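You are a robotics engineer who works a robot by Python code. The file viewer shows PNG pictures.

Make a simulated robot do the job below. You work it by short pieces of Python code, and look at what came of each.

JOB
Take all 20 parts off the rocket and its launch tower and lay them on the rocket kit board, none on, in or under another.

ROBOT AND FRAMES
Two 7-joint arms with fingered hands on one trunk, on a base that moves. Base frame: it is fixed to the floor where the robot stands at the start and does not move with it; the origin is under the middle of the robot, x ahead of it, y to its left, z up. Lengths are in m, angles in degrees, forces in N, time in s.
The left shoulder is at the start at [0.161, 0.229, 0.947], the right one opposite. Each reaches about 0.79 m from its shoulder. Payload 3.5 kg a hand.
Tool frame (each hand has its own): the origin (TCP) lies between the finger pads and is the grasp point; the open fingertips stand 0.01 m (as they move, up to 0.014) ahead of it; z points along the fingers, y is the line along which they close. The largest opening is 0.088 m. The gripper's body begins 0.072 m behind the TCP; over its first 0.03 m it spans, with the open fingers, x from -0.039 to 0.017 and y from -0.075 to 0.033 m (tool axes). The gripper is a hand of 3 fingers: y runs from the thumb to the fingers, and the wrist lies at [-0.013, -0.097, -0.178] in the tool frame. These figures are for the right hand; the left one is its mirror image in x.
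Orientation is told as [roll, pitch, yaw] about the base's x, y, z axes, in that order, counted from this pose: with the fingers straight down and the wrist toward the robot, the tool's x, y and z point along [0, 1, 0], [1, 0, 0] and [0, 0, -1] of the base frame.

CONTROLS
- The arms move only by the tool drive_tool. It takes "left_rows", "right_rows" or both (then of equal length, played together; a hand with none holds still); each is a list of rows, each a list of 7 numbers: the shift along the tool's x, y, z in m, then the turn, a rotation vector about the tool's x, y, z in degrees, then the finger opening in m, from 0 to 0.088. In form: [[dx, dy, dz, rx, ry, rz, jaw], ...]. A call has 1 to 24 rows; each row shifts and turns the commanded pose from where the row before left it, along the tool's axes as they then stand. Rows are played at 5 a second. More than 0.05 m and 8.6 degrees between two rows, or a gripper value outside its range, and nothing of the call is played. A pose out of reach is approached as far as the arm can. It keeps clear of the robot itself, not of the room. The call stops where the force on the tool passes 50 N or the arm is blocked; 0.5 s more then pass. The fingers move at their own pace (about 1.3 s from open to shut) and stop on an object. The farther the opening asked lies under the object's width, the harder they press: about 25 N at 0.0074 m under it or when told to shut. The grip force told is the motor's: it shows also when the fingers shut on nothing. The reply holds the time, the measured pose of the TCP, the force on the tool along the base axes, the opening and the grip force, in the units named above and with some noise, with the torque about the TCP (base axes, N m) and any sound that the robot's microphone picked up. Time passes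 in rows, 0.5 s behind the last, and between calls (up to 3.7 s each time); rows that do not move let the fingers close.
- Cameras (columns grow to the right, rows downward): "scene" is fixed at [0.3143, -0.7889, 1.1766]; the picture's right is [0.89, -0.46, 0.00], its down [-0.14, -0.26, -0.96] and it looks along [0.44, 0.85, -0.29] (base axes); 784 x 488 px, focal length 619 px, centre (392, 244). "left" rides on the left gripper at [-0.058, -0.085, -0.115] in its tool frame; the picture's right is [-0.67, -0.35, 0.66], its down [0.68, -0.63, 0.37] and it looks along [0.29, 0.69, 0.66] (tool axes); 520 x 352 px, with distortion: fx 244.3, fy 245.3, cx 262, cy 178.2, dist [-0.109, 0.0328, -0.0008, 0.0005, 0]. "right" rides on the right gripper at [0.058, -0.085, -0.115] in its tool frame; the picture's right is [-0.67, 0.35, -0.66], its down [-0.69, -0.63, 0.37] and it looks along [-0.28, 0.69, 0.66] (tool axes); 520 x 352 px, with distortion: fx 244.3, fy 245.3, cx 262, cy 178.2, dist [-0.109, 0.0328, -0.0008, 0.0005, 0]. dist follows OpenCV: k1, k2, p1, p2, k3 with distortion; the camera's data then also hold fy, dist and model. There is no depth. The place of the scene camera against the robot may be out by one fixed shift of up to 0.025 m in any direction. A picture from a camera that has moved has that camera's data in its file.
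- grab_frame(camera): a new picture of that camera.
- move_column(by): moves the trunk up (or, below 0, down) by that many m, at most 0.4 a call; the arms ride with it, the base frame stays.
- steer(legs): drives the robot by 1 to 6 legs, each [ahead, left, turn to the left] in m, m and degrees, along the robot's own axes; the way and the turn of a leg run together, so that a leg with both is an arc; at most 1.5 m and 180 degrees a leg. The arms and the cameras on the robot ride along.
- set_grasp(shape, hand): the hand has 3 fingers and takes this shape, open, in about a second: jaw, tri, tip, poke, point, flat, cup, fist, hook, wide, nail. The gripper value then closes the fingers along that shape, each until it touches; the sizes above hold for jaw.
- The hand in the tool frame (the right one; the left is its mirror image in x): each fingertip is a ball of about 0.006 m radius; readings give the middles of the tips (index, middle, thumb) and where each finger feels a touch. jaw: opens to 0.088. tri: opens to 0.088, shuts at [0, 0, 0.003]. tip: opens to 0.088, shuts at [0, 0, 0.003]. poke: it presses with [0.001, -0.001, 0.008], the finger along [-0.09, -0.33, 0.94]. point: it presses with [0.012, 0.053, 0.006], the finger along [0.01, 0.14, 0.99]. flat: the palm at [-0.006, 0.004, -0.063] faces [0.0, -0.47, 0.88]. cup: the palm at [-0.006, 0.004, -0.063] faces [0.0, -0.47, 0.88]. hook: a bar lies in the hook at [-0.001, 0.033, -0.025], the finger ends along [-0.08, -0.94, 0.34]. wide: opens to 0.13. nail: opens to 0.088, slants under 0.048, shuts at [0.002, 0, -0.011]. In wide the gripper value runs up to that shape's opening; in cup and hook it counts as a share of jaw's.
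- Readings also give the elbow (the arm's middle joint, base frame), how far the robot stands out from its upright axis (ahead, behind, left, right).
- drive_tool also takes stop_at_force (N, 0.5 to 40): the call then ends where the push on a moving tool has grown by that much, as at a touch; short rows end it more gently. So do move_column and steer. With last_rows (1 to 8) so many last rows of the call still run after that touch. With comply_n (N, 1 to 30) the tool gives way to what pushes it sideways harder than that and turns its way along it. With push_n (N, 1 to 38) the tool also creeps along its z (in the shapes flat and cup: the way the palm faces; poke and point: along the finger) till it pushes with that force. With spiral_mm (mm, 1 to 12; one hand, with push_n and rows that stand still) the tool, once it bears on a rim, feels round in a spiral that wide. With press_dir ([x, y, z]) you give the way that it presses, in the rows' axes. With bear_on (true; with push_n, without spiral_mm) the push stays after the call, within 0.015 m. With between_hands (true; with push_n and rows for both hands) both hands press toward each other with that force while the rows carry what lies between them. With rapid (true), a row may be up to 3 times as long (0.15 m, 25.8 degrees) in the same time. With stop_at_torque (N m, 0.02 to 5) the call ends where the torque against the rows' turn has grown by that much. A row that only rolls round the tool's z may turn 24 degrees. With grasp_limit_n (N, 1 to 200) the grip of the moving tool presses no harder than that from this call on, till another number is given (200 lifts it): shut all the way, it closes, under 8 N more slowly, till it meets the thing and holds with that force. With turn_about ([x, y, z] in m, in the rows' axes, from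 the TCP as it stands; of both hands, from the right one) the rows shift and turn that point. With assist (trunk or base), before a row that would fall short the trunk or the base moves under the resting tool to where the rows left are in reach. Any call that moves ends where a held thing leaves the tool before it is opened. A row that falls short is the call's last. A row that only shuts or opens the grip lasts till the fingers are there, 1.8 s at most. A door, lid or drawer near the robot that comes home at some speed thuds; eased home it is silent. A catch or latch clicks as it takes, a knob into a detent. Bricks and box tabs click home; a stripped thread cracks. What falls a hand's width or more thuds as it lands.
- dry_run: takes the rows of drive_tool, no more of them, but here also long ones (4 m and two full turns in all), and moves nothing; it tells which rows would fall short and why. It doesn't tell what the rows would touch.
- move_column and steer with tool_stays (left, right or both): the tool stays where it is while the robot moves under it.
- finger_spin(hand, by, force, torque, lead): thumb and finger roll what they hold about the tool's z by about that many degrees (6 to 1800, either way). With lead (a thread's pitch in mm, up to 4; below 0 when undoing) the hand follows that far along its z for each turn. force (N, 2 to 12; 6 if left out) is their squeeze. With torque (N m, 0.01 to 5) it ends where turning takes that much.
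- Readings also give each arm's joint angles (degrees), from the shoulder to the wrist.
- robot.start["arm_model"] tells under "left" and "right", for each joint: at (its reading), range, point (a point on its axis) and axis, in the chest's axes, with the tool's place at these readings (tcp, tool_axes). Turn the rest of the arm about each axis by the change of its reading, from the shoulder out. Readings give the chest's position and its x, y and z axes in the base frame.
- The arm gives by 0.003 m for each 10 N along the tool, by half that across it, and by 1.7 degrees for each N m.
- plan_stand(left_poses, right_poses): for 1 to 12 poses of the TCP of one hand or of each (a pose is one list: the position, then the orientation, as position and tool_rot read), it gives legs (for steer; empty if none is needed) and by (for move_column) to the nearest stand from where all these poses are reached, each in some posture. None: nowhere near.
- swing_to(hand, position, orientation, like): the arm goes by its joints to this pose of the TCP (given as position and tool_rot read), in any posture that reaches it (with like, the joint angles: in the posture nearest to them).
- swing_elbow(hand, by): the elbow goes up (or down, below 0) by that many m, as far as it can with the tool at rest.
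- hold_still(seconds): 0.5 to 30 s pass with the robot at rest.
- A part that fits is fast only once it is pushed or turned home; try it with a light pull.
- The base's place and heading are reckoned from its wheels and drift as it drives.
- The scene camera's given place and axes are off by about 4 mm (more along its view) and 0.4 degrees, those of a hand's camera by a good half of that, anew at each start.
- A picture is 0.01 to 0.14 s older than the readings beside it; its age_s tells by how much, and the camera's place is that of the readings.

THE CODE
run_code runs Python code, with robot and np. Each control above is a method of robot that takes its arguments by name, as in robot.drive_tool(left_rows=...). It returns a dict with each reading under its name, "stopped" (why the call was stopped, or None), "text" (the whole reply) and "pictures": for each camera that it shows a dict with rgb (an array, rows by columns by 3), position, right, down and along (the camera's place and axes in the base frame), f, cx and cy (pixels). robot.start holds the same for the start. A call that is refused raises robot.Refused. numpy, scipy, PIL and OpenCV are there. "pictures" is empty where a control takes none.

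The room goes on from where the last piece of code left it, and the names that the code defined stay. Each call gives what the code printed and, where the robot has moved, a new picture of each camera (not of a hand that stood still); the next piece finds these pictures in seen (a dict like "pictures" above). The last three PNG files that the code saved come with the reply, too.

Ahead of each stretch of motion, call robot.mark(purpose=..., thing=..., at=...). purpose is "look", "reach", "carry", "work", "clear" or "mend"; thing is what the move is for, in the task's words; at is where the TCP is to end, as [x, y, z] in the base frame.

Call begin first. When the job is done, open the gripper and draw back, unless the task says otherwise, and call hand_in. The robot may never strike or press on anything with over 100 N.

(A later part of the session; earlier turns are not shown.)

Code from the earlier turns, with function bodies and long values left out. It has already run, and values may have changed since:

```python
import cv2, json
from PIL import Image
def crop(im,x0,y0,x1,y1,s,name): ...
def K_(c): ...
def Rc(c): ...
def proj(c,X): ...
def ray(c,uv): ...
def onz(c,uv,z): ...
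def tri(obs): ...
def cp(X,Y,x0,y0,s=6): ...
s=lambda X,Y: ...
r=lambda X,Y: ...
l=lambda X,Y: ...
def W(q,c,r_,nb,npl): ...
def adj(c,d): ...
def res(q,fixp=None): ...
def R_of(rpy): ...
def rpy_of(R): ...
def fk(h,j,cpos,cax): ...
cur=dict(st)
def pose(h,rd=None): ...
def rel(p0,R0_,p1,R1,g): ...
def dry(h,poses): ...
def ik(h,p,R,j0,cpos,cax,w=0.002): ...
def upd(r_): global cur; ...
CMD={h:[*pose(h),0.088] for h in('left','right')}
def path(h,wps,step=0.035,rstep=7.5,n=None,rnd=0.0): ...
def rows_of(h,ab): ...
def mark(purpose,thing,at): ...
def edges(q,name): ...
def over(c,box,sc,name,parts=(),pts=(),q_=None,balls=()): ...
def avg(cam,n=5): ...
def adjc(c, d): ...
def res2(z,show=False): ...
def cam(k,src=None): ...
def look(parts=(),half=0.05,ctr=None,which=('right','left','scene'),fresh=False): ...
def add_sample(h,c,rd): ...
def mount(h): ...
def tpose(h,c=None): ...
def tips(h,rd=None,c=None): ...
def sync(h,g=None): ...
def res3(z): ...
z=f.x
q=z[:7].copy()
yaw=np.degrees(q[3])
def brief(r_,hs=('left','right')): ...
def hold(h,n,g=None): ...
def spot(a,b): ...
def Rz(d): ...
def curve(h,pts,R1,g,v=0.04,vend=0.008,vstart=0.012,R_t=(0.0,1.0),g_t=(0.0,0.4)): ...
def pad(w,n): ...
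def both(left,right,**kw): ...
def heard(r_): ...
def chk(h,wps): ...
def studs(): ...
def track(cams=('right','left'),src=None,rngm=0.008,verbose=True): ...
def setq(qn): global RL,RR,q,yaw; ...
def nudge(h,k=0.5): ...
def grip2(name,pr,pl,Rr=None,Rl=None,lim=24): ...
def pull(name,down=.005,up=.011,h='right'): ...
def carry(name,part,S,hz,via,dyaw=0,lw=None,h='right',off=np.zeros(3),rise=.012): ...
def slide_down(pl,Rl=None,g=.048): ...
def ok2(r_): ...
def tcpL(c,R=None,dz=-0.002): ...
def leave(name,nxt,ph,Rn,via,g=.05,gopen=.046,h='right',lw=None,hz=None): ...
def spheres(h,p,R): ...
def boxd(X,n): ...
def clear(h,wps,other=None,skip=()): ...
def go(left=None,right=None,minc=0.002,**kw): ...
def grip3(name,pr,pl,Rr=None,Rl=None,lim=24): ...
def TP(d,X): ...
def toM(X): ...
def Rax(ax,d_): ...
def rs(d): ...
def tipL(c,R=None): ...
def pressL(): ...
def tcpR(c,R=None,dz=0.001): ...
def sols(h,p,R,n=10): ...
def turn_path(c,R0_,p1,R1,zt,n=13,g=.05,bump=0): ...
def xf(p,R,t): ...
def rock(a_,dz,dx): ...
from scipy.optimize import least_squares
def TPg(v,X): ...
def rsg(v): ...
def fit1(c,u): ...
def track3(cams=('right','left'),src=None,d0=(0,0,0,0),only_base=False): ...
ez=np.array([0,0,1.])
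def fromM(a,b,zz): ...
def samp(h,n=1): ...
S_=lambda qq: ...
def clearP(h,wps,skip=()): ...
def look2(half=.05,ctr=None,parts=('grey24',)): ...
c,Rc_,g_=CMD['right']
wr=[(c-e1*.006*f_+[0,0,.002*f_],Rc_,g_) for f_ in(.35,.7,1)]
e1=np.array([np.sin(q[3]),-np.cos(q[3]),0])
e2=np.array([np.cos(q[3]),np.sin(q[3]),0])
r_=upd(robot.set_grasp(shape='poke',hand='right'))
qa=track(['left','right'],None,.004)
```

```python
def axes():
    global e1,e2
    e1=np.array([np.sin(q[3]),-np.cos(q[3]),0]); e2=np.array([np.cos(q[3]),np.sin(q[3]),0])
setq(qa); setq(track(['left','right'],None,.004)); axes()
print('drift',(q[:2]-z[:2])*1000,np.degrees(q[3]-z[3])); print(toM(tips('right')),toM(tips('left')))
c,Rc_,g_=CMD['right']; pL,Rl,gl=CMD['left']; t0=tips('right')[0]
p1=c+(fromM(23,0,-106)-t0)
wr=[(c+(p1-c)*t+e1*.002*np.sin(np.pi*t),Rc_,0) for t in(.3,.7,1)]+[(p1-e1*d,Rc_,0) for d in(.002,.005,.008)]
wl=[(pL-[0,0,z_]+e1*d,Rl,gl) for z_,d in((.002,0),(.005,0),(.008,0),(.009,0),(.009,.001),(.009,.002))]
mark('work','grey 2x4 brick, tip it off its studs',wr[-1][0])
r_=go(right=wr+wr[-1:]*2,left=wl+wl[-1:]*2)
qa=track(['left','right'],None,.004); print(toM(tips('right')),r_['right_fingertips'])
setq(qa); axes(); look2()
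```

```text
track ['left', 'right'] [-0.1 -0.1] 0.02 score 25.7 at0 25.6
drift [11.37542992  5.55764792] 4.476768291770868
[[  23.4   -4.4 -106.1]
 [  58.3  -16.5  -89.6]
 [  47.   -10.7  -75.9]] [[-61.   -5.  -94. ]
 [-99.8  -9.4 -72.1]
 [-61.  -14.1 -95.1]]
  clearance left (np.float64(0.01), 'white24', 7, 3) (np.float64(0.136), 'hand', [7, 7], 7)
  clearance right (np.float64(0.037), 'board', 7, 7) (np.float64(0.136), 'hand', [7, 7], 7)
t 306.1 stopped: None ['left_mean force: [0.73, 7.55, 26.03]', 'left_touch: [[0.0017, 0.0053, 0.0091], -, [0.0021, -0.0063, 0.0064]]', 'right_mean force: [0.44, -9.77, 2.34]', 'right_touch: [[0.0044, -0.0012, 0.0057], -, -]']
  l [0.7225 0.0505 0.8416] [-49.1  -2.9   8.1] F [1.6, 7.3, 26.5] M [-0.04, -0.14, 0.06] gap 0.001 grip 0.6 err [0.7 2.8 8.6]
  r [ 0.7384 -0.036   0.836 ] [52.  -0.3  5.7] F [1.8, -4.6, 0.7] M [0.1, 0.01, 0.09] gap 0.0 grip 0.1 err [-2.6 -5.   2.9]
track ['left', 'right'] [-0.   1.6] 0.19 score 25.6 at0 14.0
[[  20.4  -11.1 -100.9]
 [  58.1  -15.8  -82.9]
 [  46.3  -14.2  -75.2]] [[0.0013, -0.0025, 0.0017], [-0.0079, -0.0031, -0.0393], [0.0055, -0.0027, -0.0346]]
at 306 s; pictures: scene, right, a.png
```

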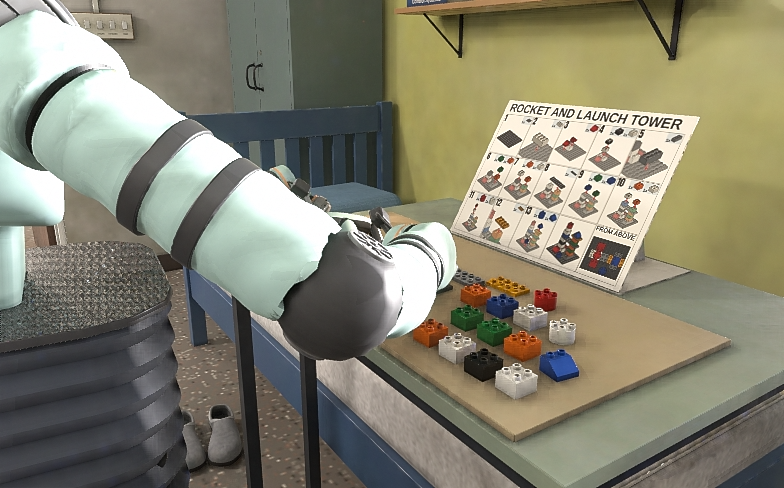

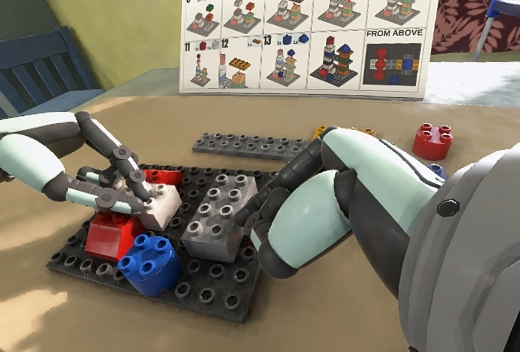

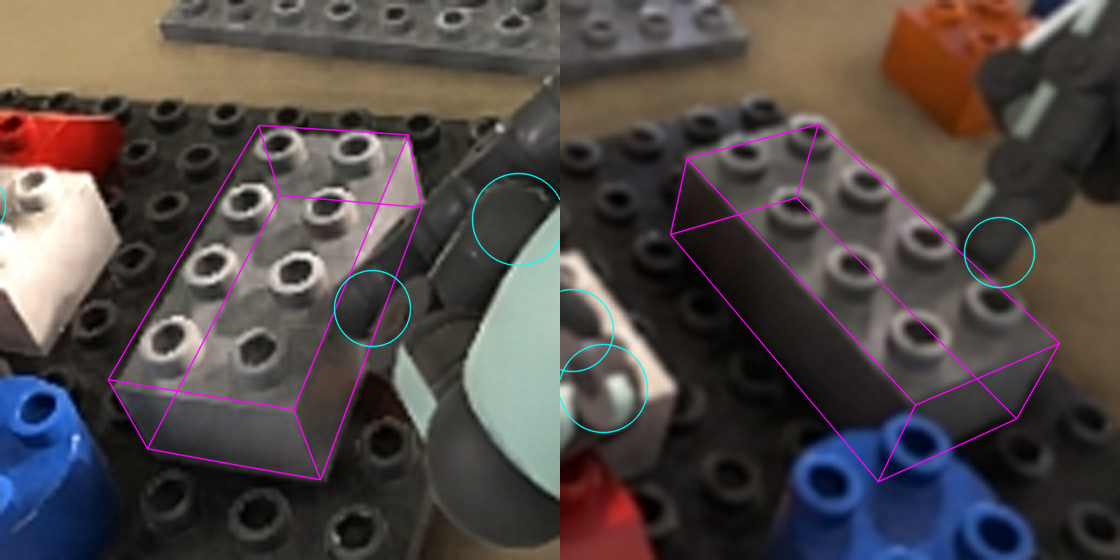

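```python
c,Rc_,g_=CMD['right']; pL,Rl,gl=CMD['left']
wr=[(c+e1*a_-[0,0,z_],Rc_,0) for a_,z_ in((.003,.003),(.003,.007),(0,.0085),(-.004,.009))]
wl=[(pL+e1*d,Rl,gl) for d in(0,0,.001,.0025)]
r_=go(right=wr+wr[-1:]*2,left=wl+wl[-1:]*2)
qa=track(['left','right'],None,.004); setq(qa); axes(); print(toM(tips('right')),r_['right_fingertips'],toM(tips('left')))
look2()
```

```text
t 307.6 stopped: None ['left_mean force: [0.0, 12.26, 24.69]', 'left_touch: [[0.0017, 0.005, 0.0084], -, [0.0007, -0.0062, 0.0058]]', 'right_mean force: [2.03, -19.12, 4.64]', 'right_touch: [[0.0044, 0.0016, 0.0083], -, -]']
  l [0.7214 0.0489 0.8415] [-48.8  -2.9   8.1] F [-0.8, 13.2, 24.2] M [-0.04, -0.08, 0.06] gap 0.0011 grip 0.2 err [-1.   3.7  8.5]
  r [ 0.7395 -0.0348  0.8277] [51.9 -0.3  5.5] F [-1.6, -22.7, 5.9] M [0.03, -0.01, -0.08] gap 0.0 grip 0.0 err [-0.7 -7.7  3.6]
track ['left', 'right'] [-1.5  0.1] -0.22 score 34.7 at0 15.9
[[  20.8   -6.4 -108.3]
 [  59.   -13.4  -91.1]
 [  47.2  -11.8  -83.5]] [[0.0025, -0.0004, 0.0018], [-0.0079, -0.0031, -0.0393], [0.0055, -0.0027, -0.0346]] [[-57.7  -3.1 -96. ]
 [-97.6  -8.6 -73.8]
 [-59.8 -14.8 -97.3]]
at 308 s; pictures: scene, right, a.png
```

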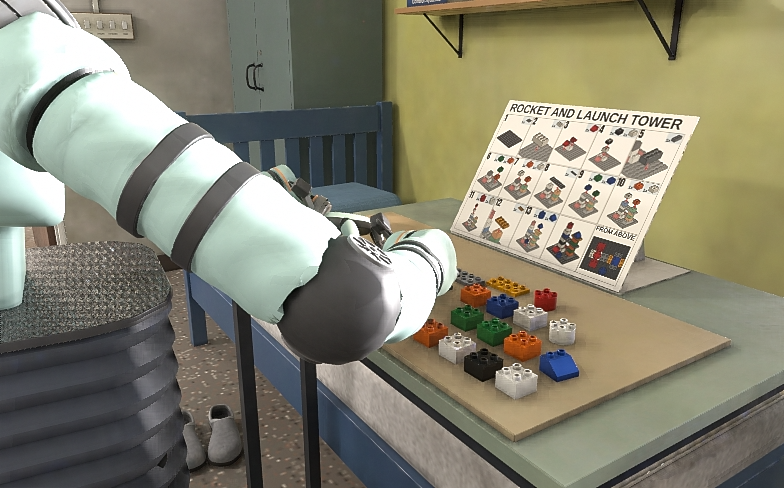

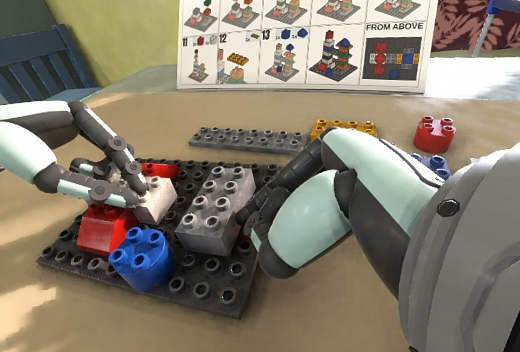

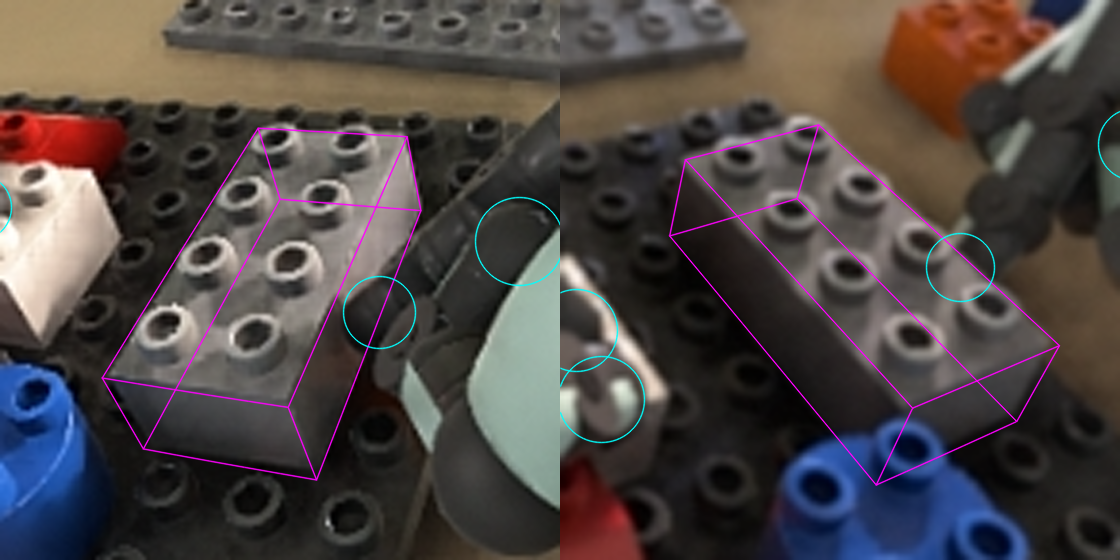

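```python
c,Rc_,g_=CMD['right']; pL,Rl,gl=CMD['left']
wr=[(c+[0,0,.009*f_]-e1*.001*f_,Rc_,0) for f_ in(.35,.7,1)]
r_=go(right=wr)
qa=track(['left','right'],None,.004); setq(qa); axes(); print(toM(tips('right')),r_['right_fingertips'],toM(tips('left')))
look2()
```

```text
t 308.6 stopped: None []
  l [0.7217 0.049  0.8404] [-48.8  -2.7   8.2] F [-1.2, 14.5, 25.0] M [-0.16, -0.4, 0.34] gap 0.0001 grip 0.4 err [-0.6  3.7  7.4]
  r [ 0.7412 -0.0303  0.8366] [52.1 -0.3  5.6] F [3.6, -19.0, 8.1] M [0.0, -0.19, -0.38] gap 0.0 grip 0.0 err [ 1.2 -4.1  3.5]
track ['left', 'right'] [0.8 0. ] 0.5 score 33.9 at0 28.8
[[  17.    -1.1 -101.2]
 [  54.8  -12.5  -82.3]
 [  43.   -10.8  -74.6]] [[0.0011, 0.0037, 0.003], [-0.0079, -0.0031, -0.0393], [0.0055, -0.0027, -0.0346]] [[-58.8  -2.7 -97.4]
 [-97.8  -8.6 -74.9]
 [-59.4 -15.3 -98.1]]
at 309 s; pictures: scene, right, a.png
```

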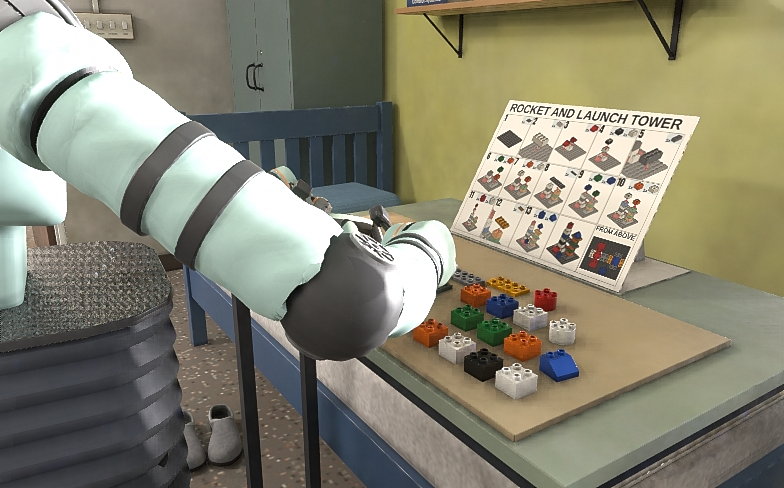

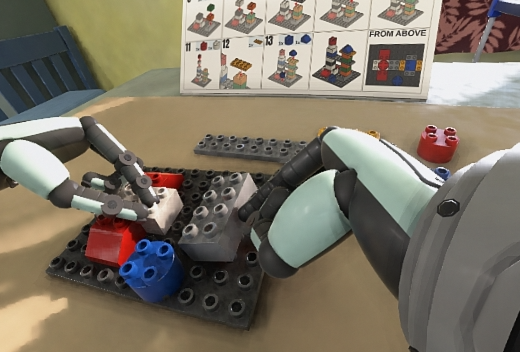

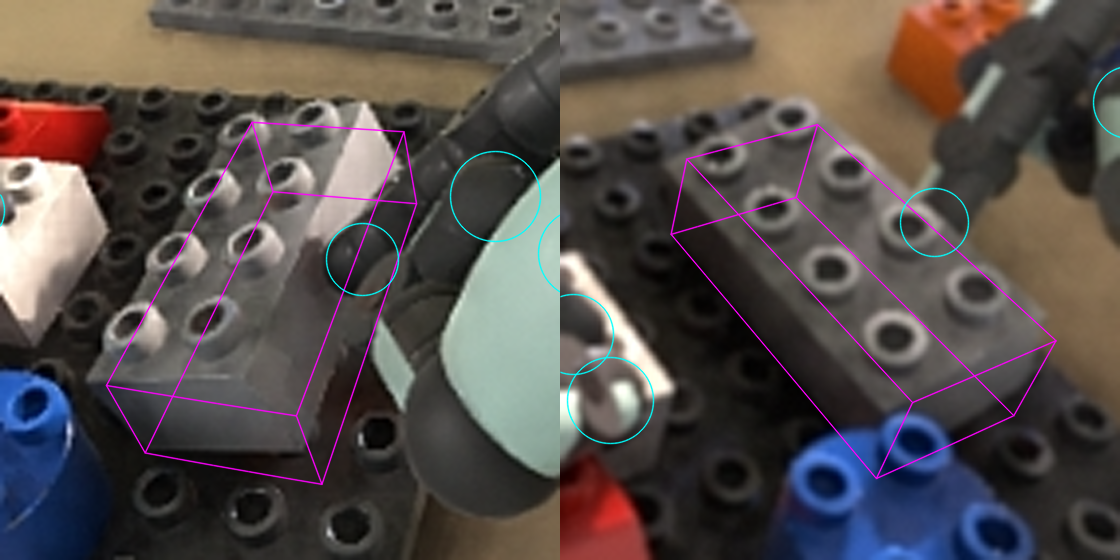

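```python
c,Rc_,g_=CMD['right']; pL,Rl,gl=CMD['left']
wr=[(c+[0,0,.010*f_]-e1*.003*f_,Rc_,0) for f_ in(.35,.7,1)]
r_=go(right=wr,left=[(pL-e1*.001*f_,Rl,gl) for f_ in(0,.5,1)])
qa=track(['left','right'],None,.004); setq(qa); axes(); print(toM(tips('right')),r_['right_fingertips'],toM(tips('left')))
look2()
```

```text
t 309.7 stopped: None ['heard: pop']
  l [0.7232 0.0501 0.8382] [-48.9  -2.7   8.2] F [0.8, 14.5, 23.9] M [-0.24, -0.43, 0.43] gap 0.0013 grip 0.9 err [1.1 3.8 5.1]
  r [ 0.7389 -0.0222  0.846 ] [52.  -0.2  5.9] F [-2.2, -4.4, 4.0] M [0.07, -0.04, 0.03] gap 0.0 grip 0.0 err [-0.4  1.   2.8]
track ['left', 'right'] [-0.5 -0.4] -0.04 score 35.0 at0 32.6
[[  8.1  -5.8 -90.4]
 [ 46.3 -12.1 -73.1]
 [ 34.4 -10.5 -65.5]] [[0.0022, -0.0011, 0.0018], [-0.0079, -0.0031, -0.0393], [0.0055, -0.0027, -0.0346]] [[ -59.6   -0.7  -99.8]
 [ -98.6   -6.5  -77.3]
 [ -60.1  -13.  -100.5]]
at 310 s; pictures: scene, right, a.png
```

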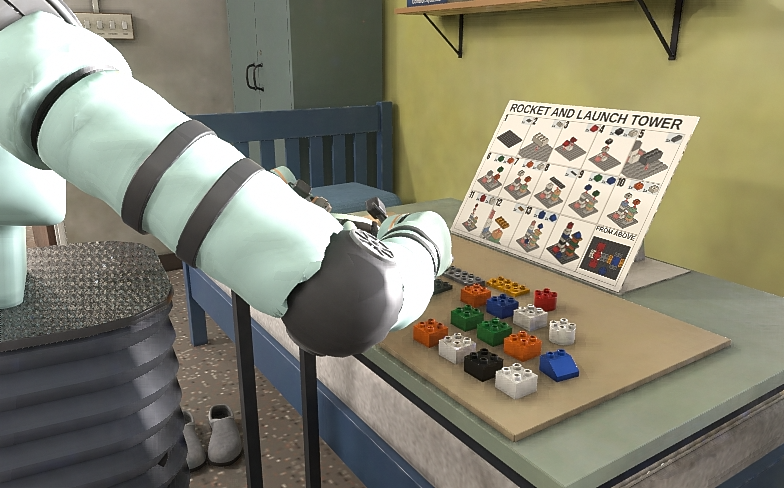

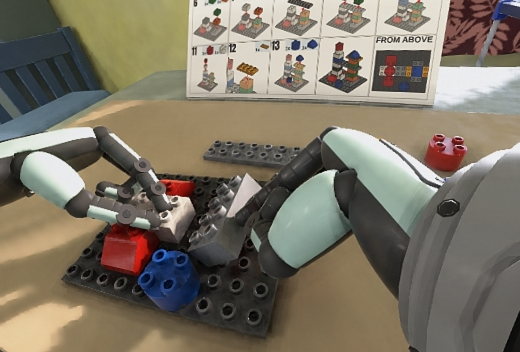

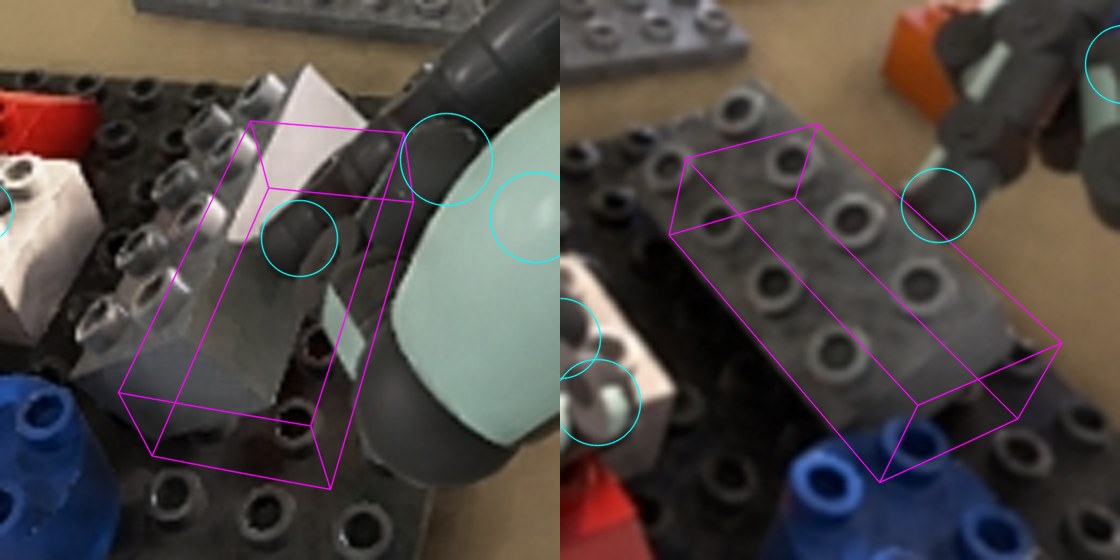

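```python
Pn={k:avg(k,5) for k in ('left','right')}
cl=cam('left',Pn); cr=cam('right',Pn)
def roll_box(th,da=0,dz=0):
    piv=W(q,7,4,0,0); Q=Rax(e2,-th)
    return lambda X:piv+e1*da+ez*dz+(np.atleast_2d(X)-piv)@Q.T
def drawT(c,box,sc,T,name,part='grey24',pts=()):
    im=over(c,box,sc,None); x0,y0=box[:2]
    for e in edges(q,part): cv2.polylines(im,[np.round(((proj(c,T(e))-[x0,y0]+.5)*sc-.5)*16).astype(np.int32)],False,(255,0,255),1,cv2.LINE_AA,4)
    for X in pts: cv2.drawMarker(im,tuple(int(round(v)) for v in ((proj(c,T(X))[0]-[x0,y0]+.5)*sc-.5)),(0,255,255),cv2.MARKER_CROSS,12,1)
    Image.fromarray(im).save(name)
drawT(cl,(290,140,440,280),7,roll_box(31),'a.png',pts=S_(q))
drawT(cr,(150,160,290,290),7,roll_box(31),'b.png',pts=S_(q))
```

```text
at 315 s; pictures: a.png, b.png
```

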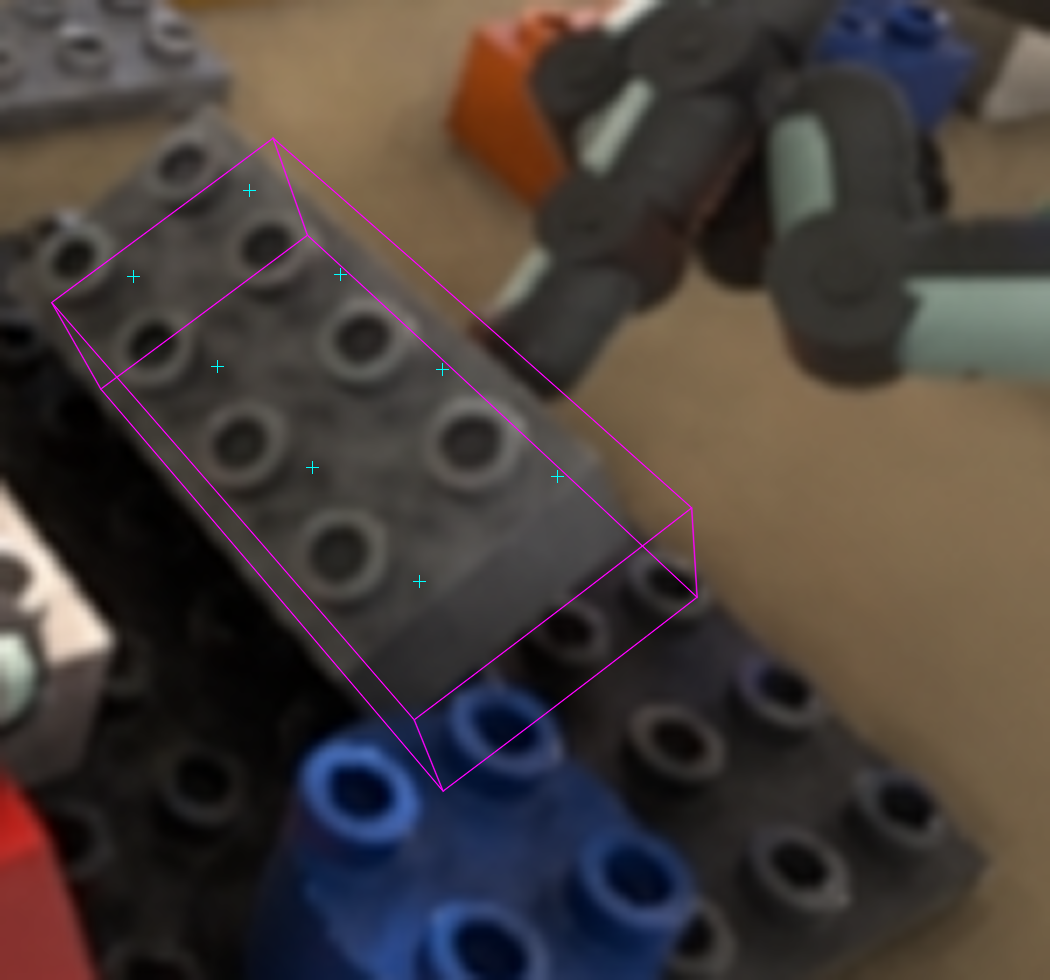

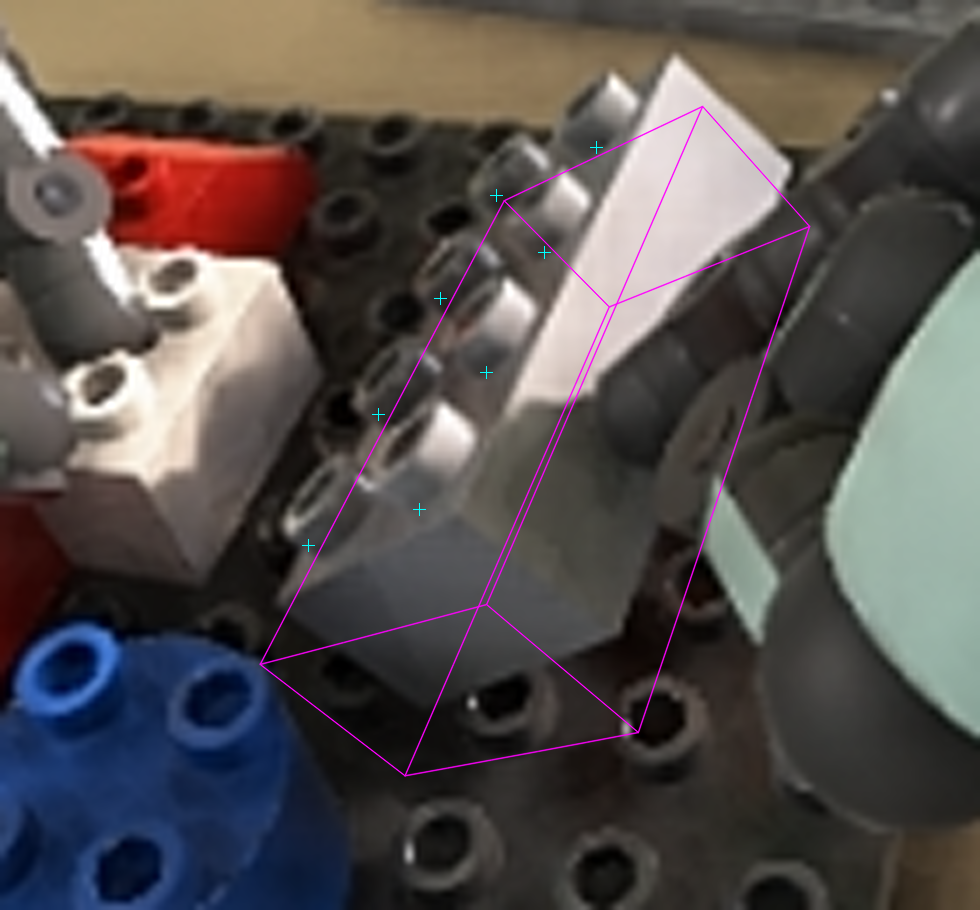

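```python
def pxs(L,box,sc): return (np.array(L,float)+.5)/sc-.5+box[:2]
uL=pxs([(338,552),(243,441),(155,346),(76,256),(470,440),(360,338),(268,247),(182,163)],(290,140),7)
XR=np.array([W(q,9,2,1,0),W(q,9,6,1,0),W(q,9,2,0,0),W(q,9,6,0,0),W(q,7,2,1,0)])
uR=pxs([(457,510),(675,55),(622,632),(793,168),(277,603)],(150,160),7)
C0=W(q,8,4,.5,0); STa=np.array(S_(q))
def rsg(v): return np.r_[(proj(cl,TPg(v,STa))-uL).ravel(),(proj(cr,TPg(v,XR))-uR).ravel()]
m=least_squares(rsg,[0,0,0,0,-.5,0]); vg=m.x; print(toM(C0+vg[:3]),np.degrees(vg[3:]).round(1),np.abs(m.fun).max().round(2))
for c_ in(7,9):
    for r_ in(2,6):
        print(c_,r_,toM(TPg(vg,W(q,c_,r_,0,0))),toM(TPg(vg,W(q,c_,r_,1,0))))
print(toM(tips('right')),toM(tips('left')))
drawT(cl,(290,140,440,280),6,lambda X:TPg(vg,np.atleast_2d(X)),'a.png',pts=S_(q))
drawT(cr,(150,160,290,290),6,lambda X:TPg(vg,np.atleast_2d(X)),'b.png',pts=S_(q))
```

```text
[[  -9.5    6.5 -103.3]] [ -0.7 -39.2   0. ] 0.99
7 2 [[ -15.9  -25.2 -120.3]] [[ -27.9  -25.  -105.5]]
7 6 [[ -15.6   37.9 -121.1]] [[ -27.7   38.1 -106.3]]
9 2 [[   8.6  -25.1 -100.4]] [[ -3.5 -24.9 -85.6]]
9 6 [[   8.9   38.  -101.1]] [[ -3.2  38.2 -86.3]]
[[  7.5  -6.2 -91.8]
 [ 45.6 -12.5 -74.5]
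 [ 33.8 -10.8 -66.8]] [[ -59.5   -0.8  -99.7]
 [ -98.4   -6.6  -77.3]
 [ -59.9  -13.1 -100.4]]
at 318 s; pictures: a.png, b.png
```

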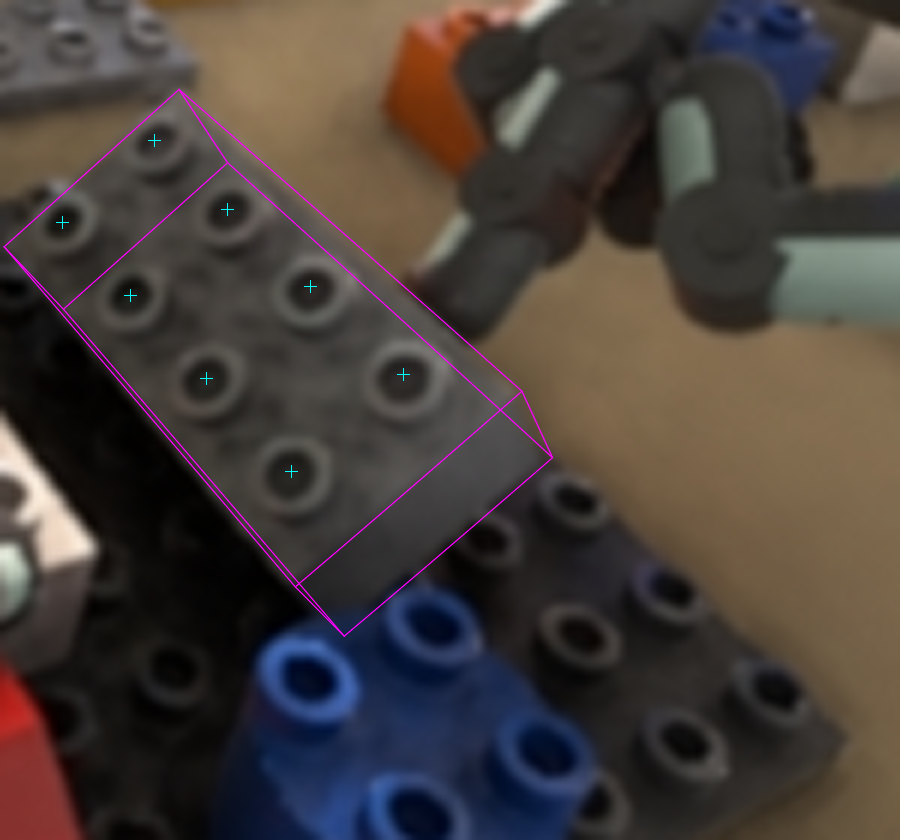

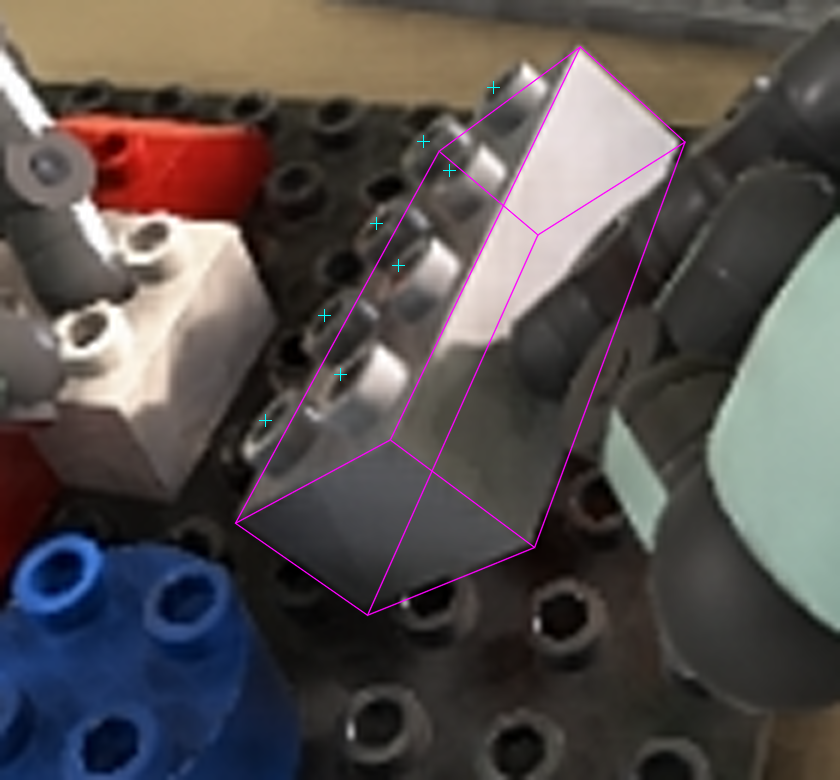

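```python
c,Rc_,g_=CMD['right']; pL,Rl,gl=CMD['left']
R10=R_of([10,0,yaw]); ph=fromM(-5,7,-62)
wr=curve('right',[c+e1*.008+[0,0,.006],c+e1*.008+[0,0,.018]+e2*.003,ph],R10,0,v=.015,vstart=.005,R_t=(.15,1))
n=len(wr); print(n,chk('right',wr),chk('right',[(fromM(-7,7,-100),R10)]),clear('right',[(fromM(-7,7,-100),R10)]))
wl=[(pL+(-e1*.003+ez*.005)*min(1,(i+1)/3),Rl,gl) for i in range(n)]
mark('reach','grey 2x4 brick',ph)
r_=go(right=wr,left=wl,rstep=8.5)
qa=track(['left','right'],None,.006); setq(qa); axes(); print(toM(tips('right')),toM(tips('left')),r_['right_joint angles'])
Pn={k:avg(k,4) for k in ('left','right')}
cl=cam('left',Pn); cr=cam('right',Pn)
drawT(cl,(290,140,440,280),6,lambda X:TPg(vg,np.atleast_2d(X)),'a.png',pts=STa)
drawT(cr,(150,170,330,330),5,lambda X:TPg(vg,np.atleast_2d(X)),'b.png',pts=STa)
```

```text
7 [30, 24, 19, 17, 15, 16, 19] [14] ((np.float64(0.034), 'grey24', 7, 0), (np.float64(0.029), 'hand', [0, 0], 0))
  clearance left (np.float64(0.012), 'white24', 7, 0) (np.float64(0.045), 'hand', [0, 0], 6)
  clearance right (np.float64(0.044), 'grey24', 7, 0) (np.float64(0.045), 'hand', [0, 0], 6)
t 320.3 stopped: None []
  l [0.7213 0.0515 0.84  ] [-48.9  -2.4   8.1] F [2.4, 3.9, 15.0] M [-0.17, -0.3, 0.2] gap 0.0024 grip 0.4 err [-0.2  2.4  2. ]
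  r [ 0.7479 -0.003   0.8747] [ 9.6  0.  12.2] F [0.1, 0.7, 0.4] M [-0.02, -0.02, 0.02] gap 0.0 grip 0.0 err [ 0.6  1.1 -0.1]
track ['left', 'right'] [-0.3 -0.3] -0.27 score 37.6 at0 36.7
[[ -8.7   7.3 -63.5]
 [  8.2   5.4 -24.7]
 [ -5.8   5.7 -27.1]] [[ -62.2   -0.4  -97.7]
 [-100.9   -7.7  -75.4]
 [ -61.2  -14.   -98.6]] [75.5, 38.3, -75.4, 98.1, -157.5, 71.0, -122.2]
at 320 s; pictures: scene, right, a.png, b.png
```

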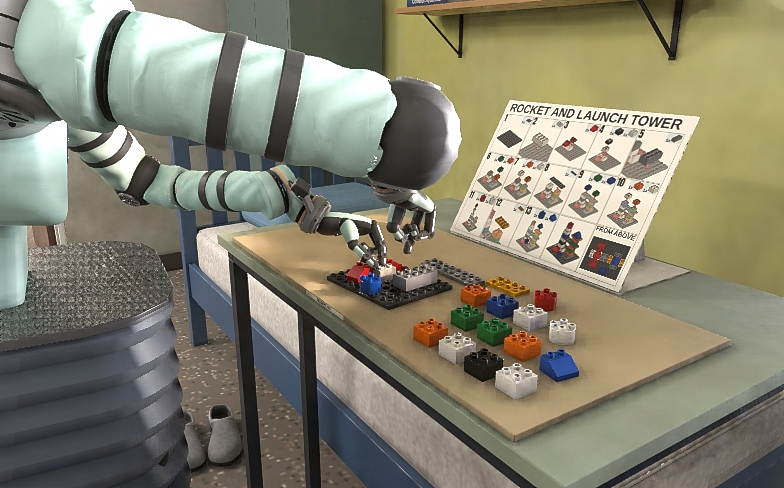

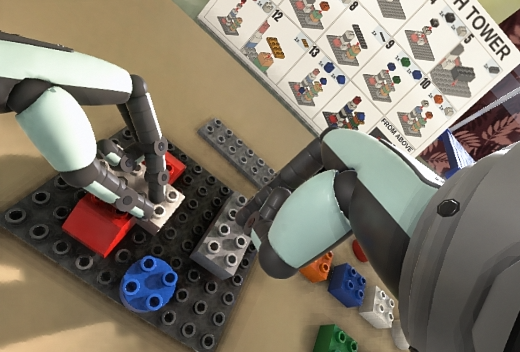

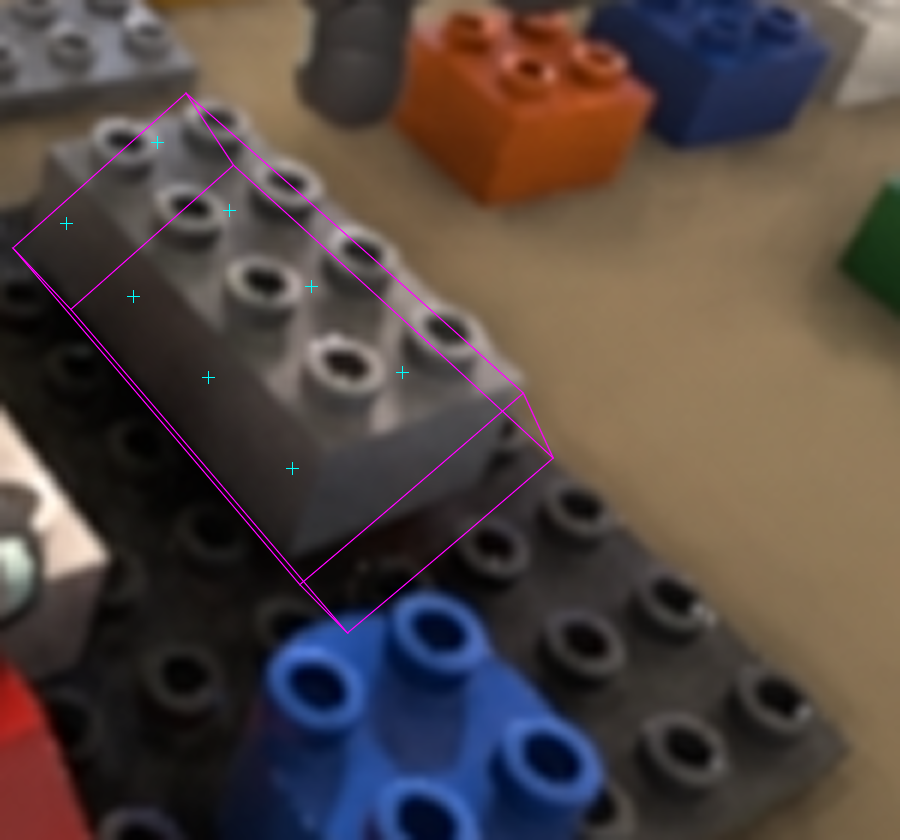

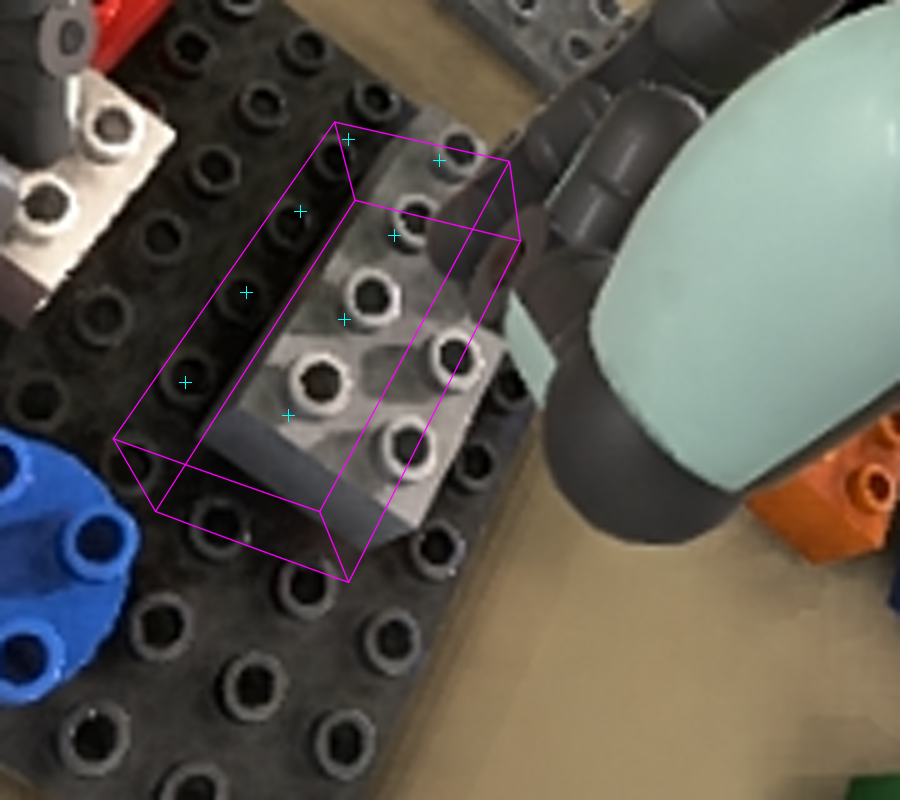

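```python
r_=upd(robot.set_grasp(shape='jaw',hand='right')); CMD['right'][2]=.088; brief(r_)
Pn={k:avg(k,4) for k in ('left','right','scene')}
cl=cam('left',Pn); cr=cam('right',Pn); cs=cam('scene',Pn)
T0=lambda X:np.atleast_2d(X)+e2*q[4]+ez*.005
drawT(cl,(270,130,420,270),6,T0,'a.png',pts=S_(q))
drawT(cr,(150,170,330,330),5,T0,'b.png',pts=S_(q))
drawT(cs,(360,245,470,315),10,T0,'c.png',pts=S_(q))
```

```text
t 321.2 stopped: None []
  l [0.7211 0.0515 0.84  ] [-48.8  -2.4   8. ] F [1.7, 5.4, 15.4] M [-0.15, -0.23, 0.19] gap 0.0023 grip 0.5 err [-0.4  2.3  2. ]
  r [ 0.7463 -0.0019  0.8762] [ 9.9  0.  12.2] F [-0.2, 0.1, 0.5] M [0.02, 0.02, -0.01] gap 0.079 grip 0.0 err [-1.   2.3  1.4]
at 322 s; pictures: scene, right, a.png, b.png, c.png
```

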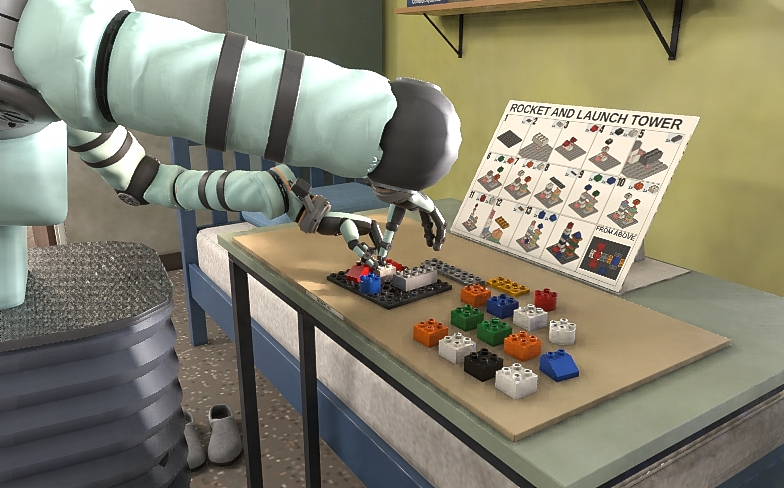

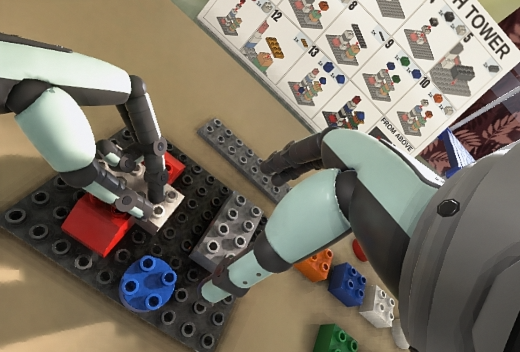

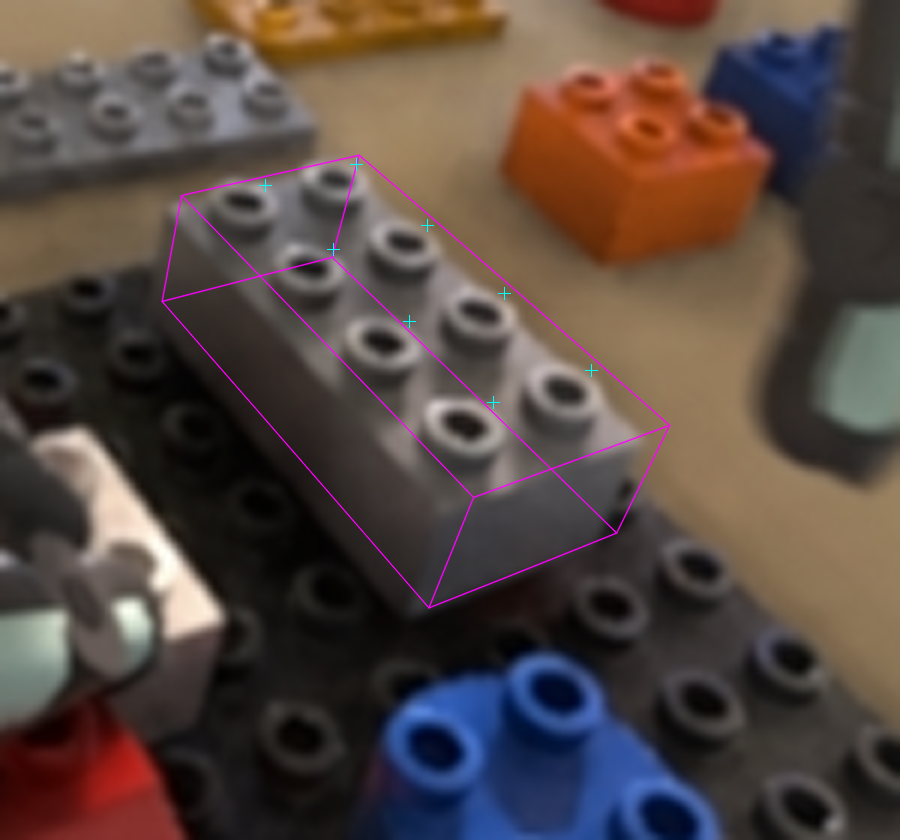

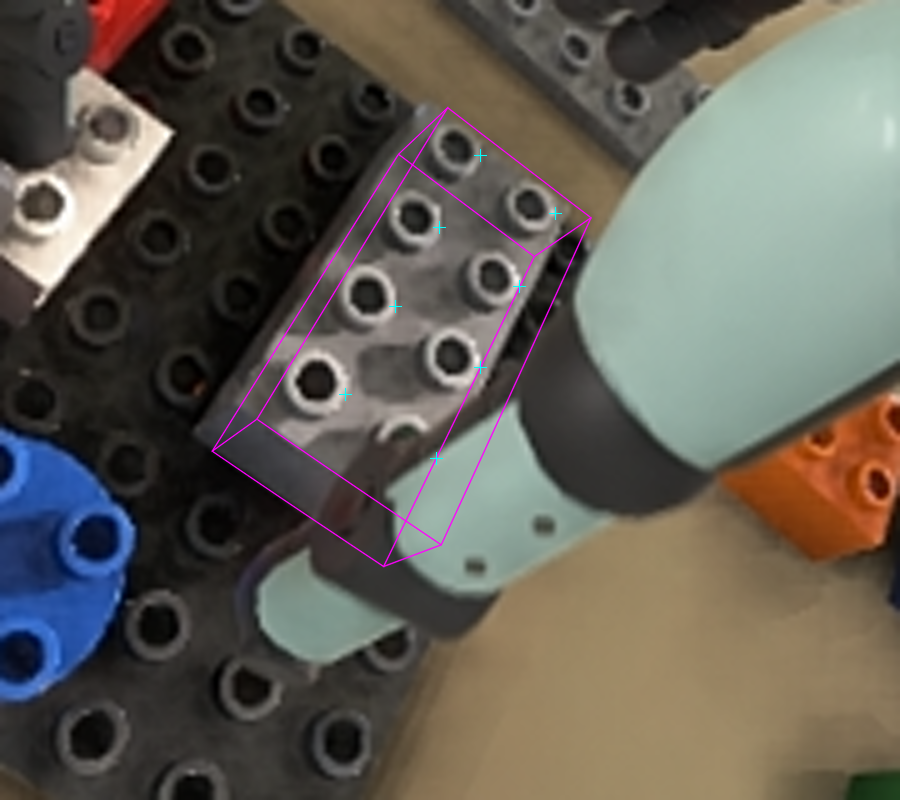

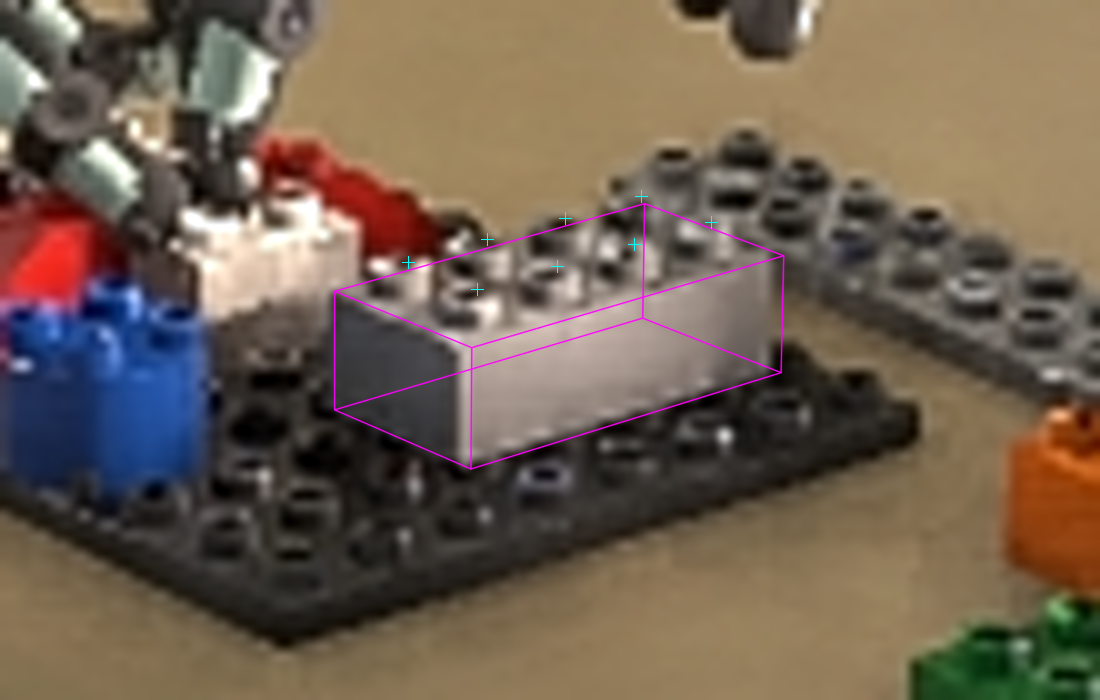

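```python
nudge('right',.6)
R10=R_of([10,0,yaw]); ft=np.array(cur['right_fingertips']); midw=np.array([-.0012,-.0005,.0025])
pg=fromM(-3,16,-106.3)-R10@midw
wr=curve('right',[pg+[0,0,.022],pg],R10,.079,vstart=.01,vend=.004,g_t=(0,1))
print(len(wr),chk('right',wr))
mark('reach','grey 2x4 brick',pg)
r_=go(right=wr,rstep=8.5)
print(toM(tips('right')))
look([],.06)
```

```text
5 [19, 18, 16, 15, 15]
t 323.0 stopped: None ['left_touch: [[0.002, 0.0062, 0.0082], -, [0.0026, -0.0113, 0.0019]]']
  l [0.7211 0.0517 0.8401] [-48.8  -2.4   8. ] F [2.8, -0.2, 6.7] M [0.14, 0.14, -0.09] gap 0.0023 grip 0.7 err [-0.4  2.5  2.1]
  r [ 0.7577 -0.0038  0.8306] [ 9.9  0.1 12.2] F [0.7, -0.8, 0.4] M [-0.01, -0.02, -0.01] gap 0.078 grip 0.1 err [ 1.3 -0.1 -2.6]
[[  -9.3   62.8 -109.1]
 [   4.5   62.6 -111. ]
 [  -3.   -28.2 -108.6]]
at 323 s; pictures: scene, right, a.png
```

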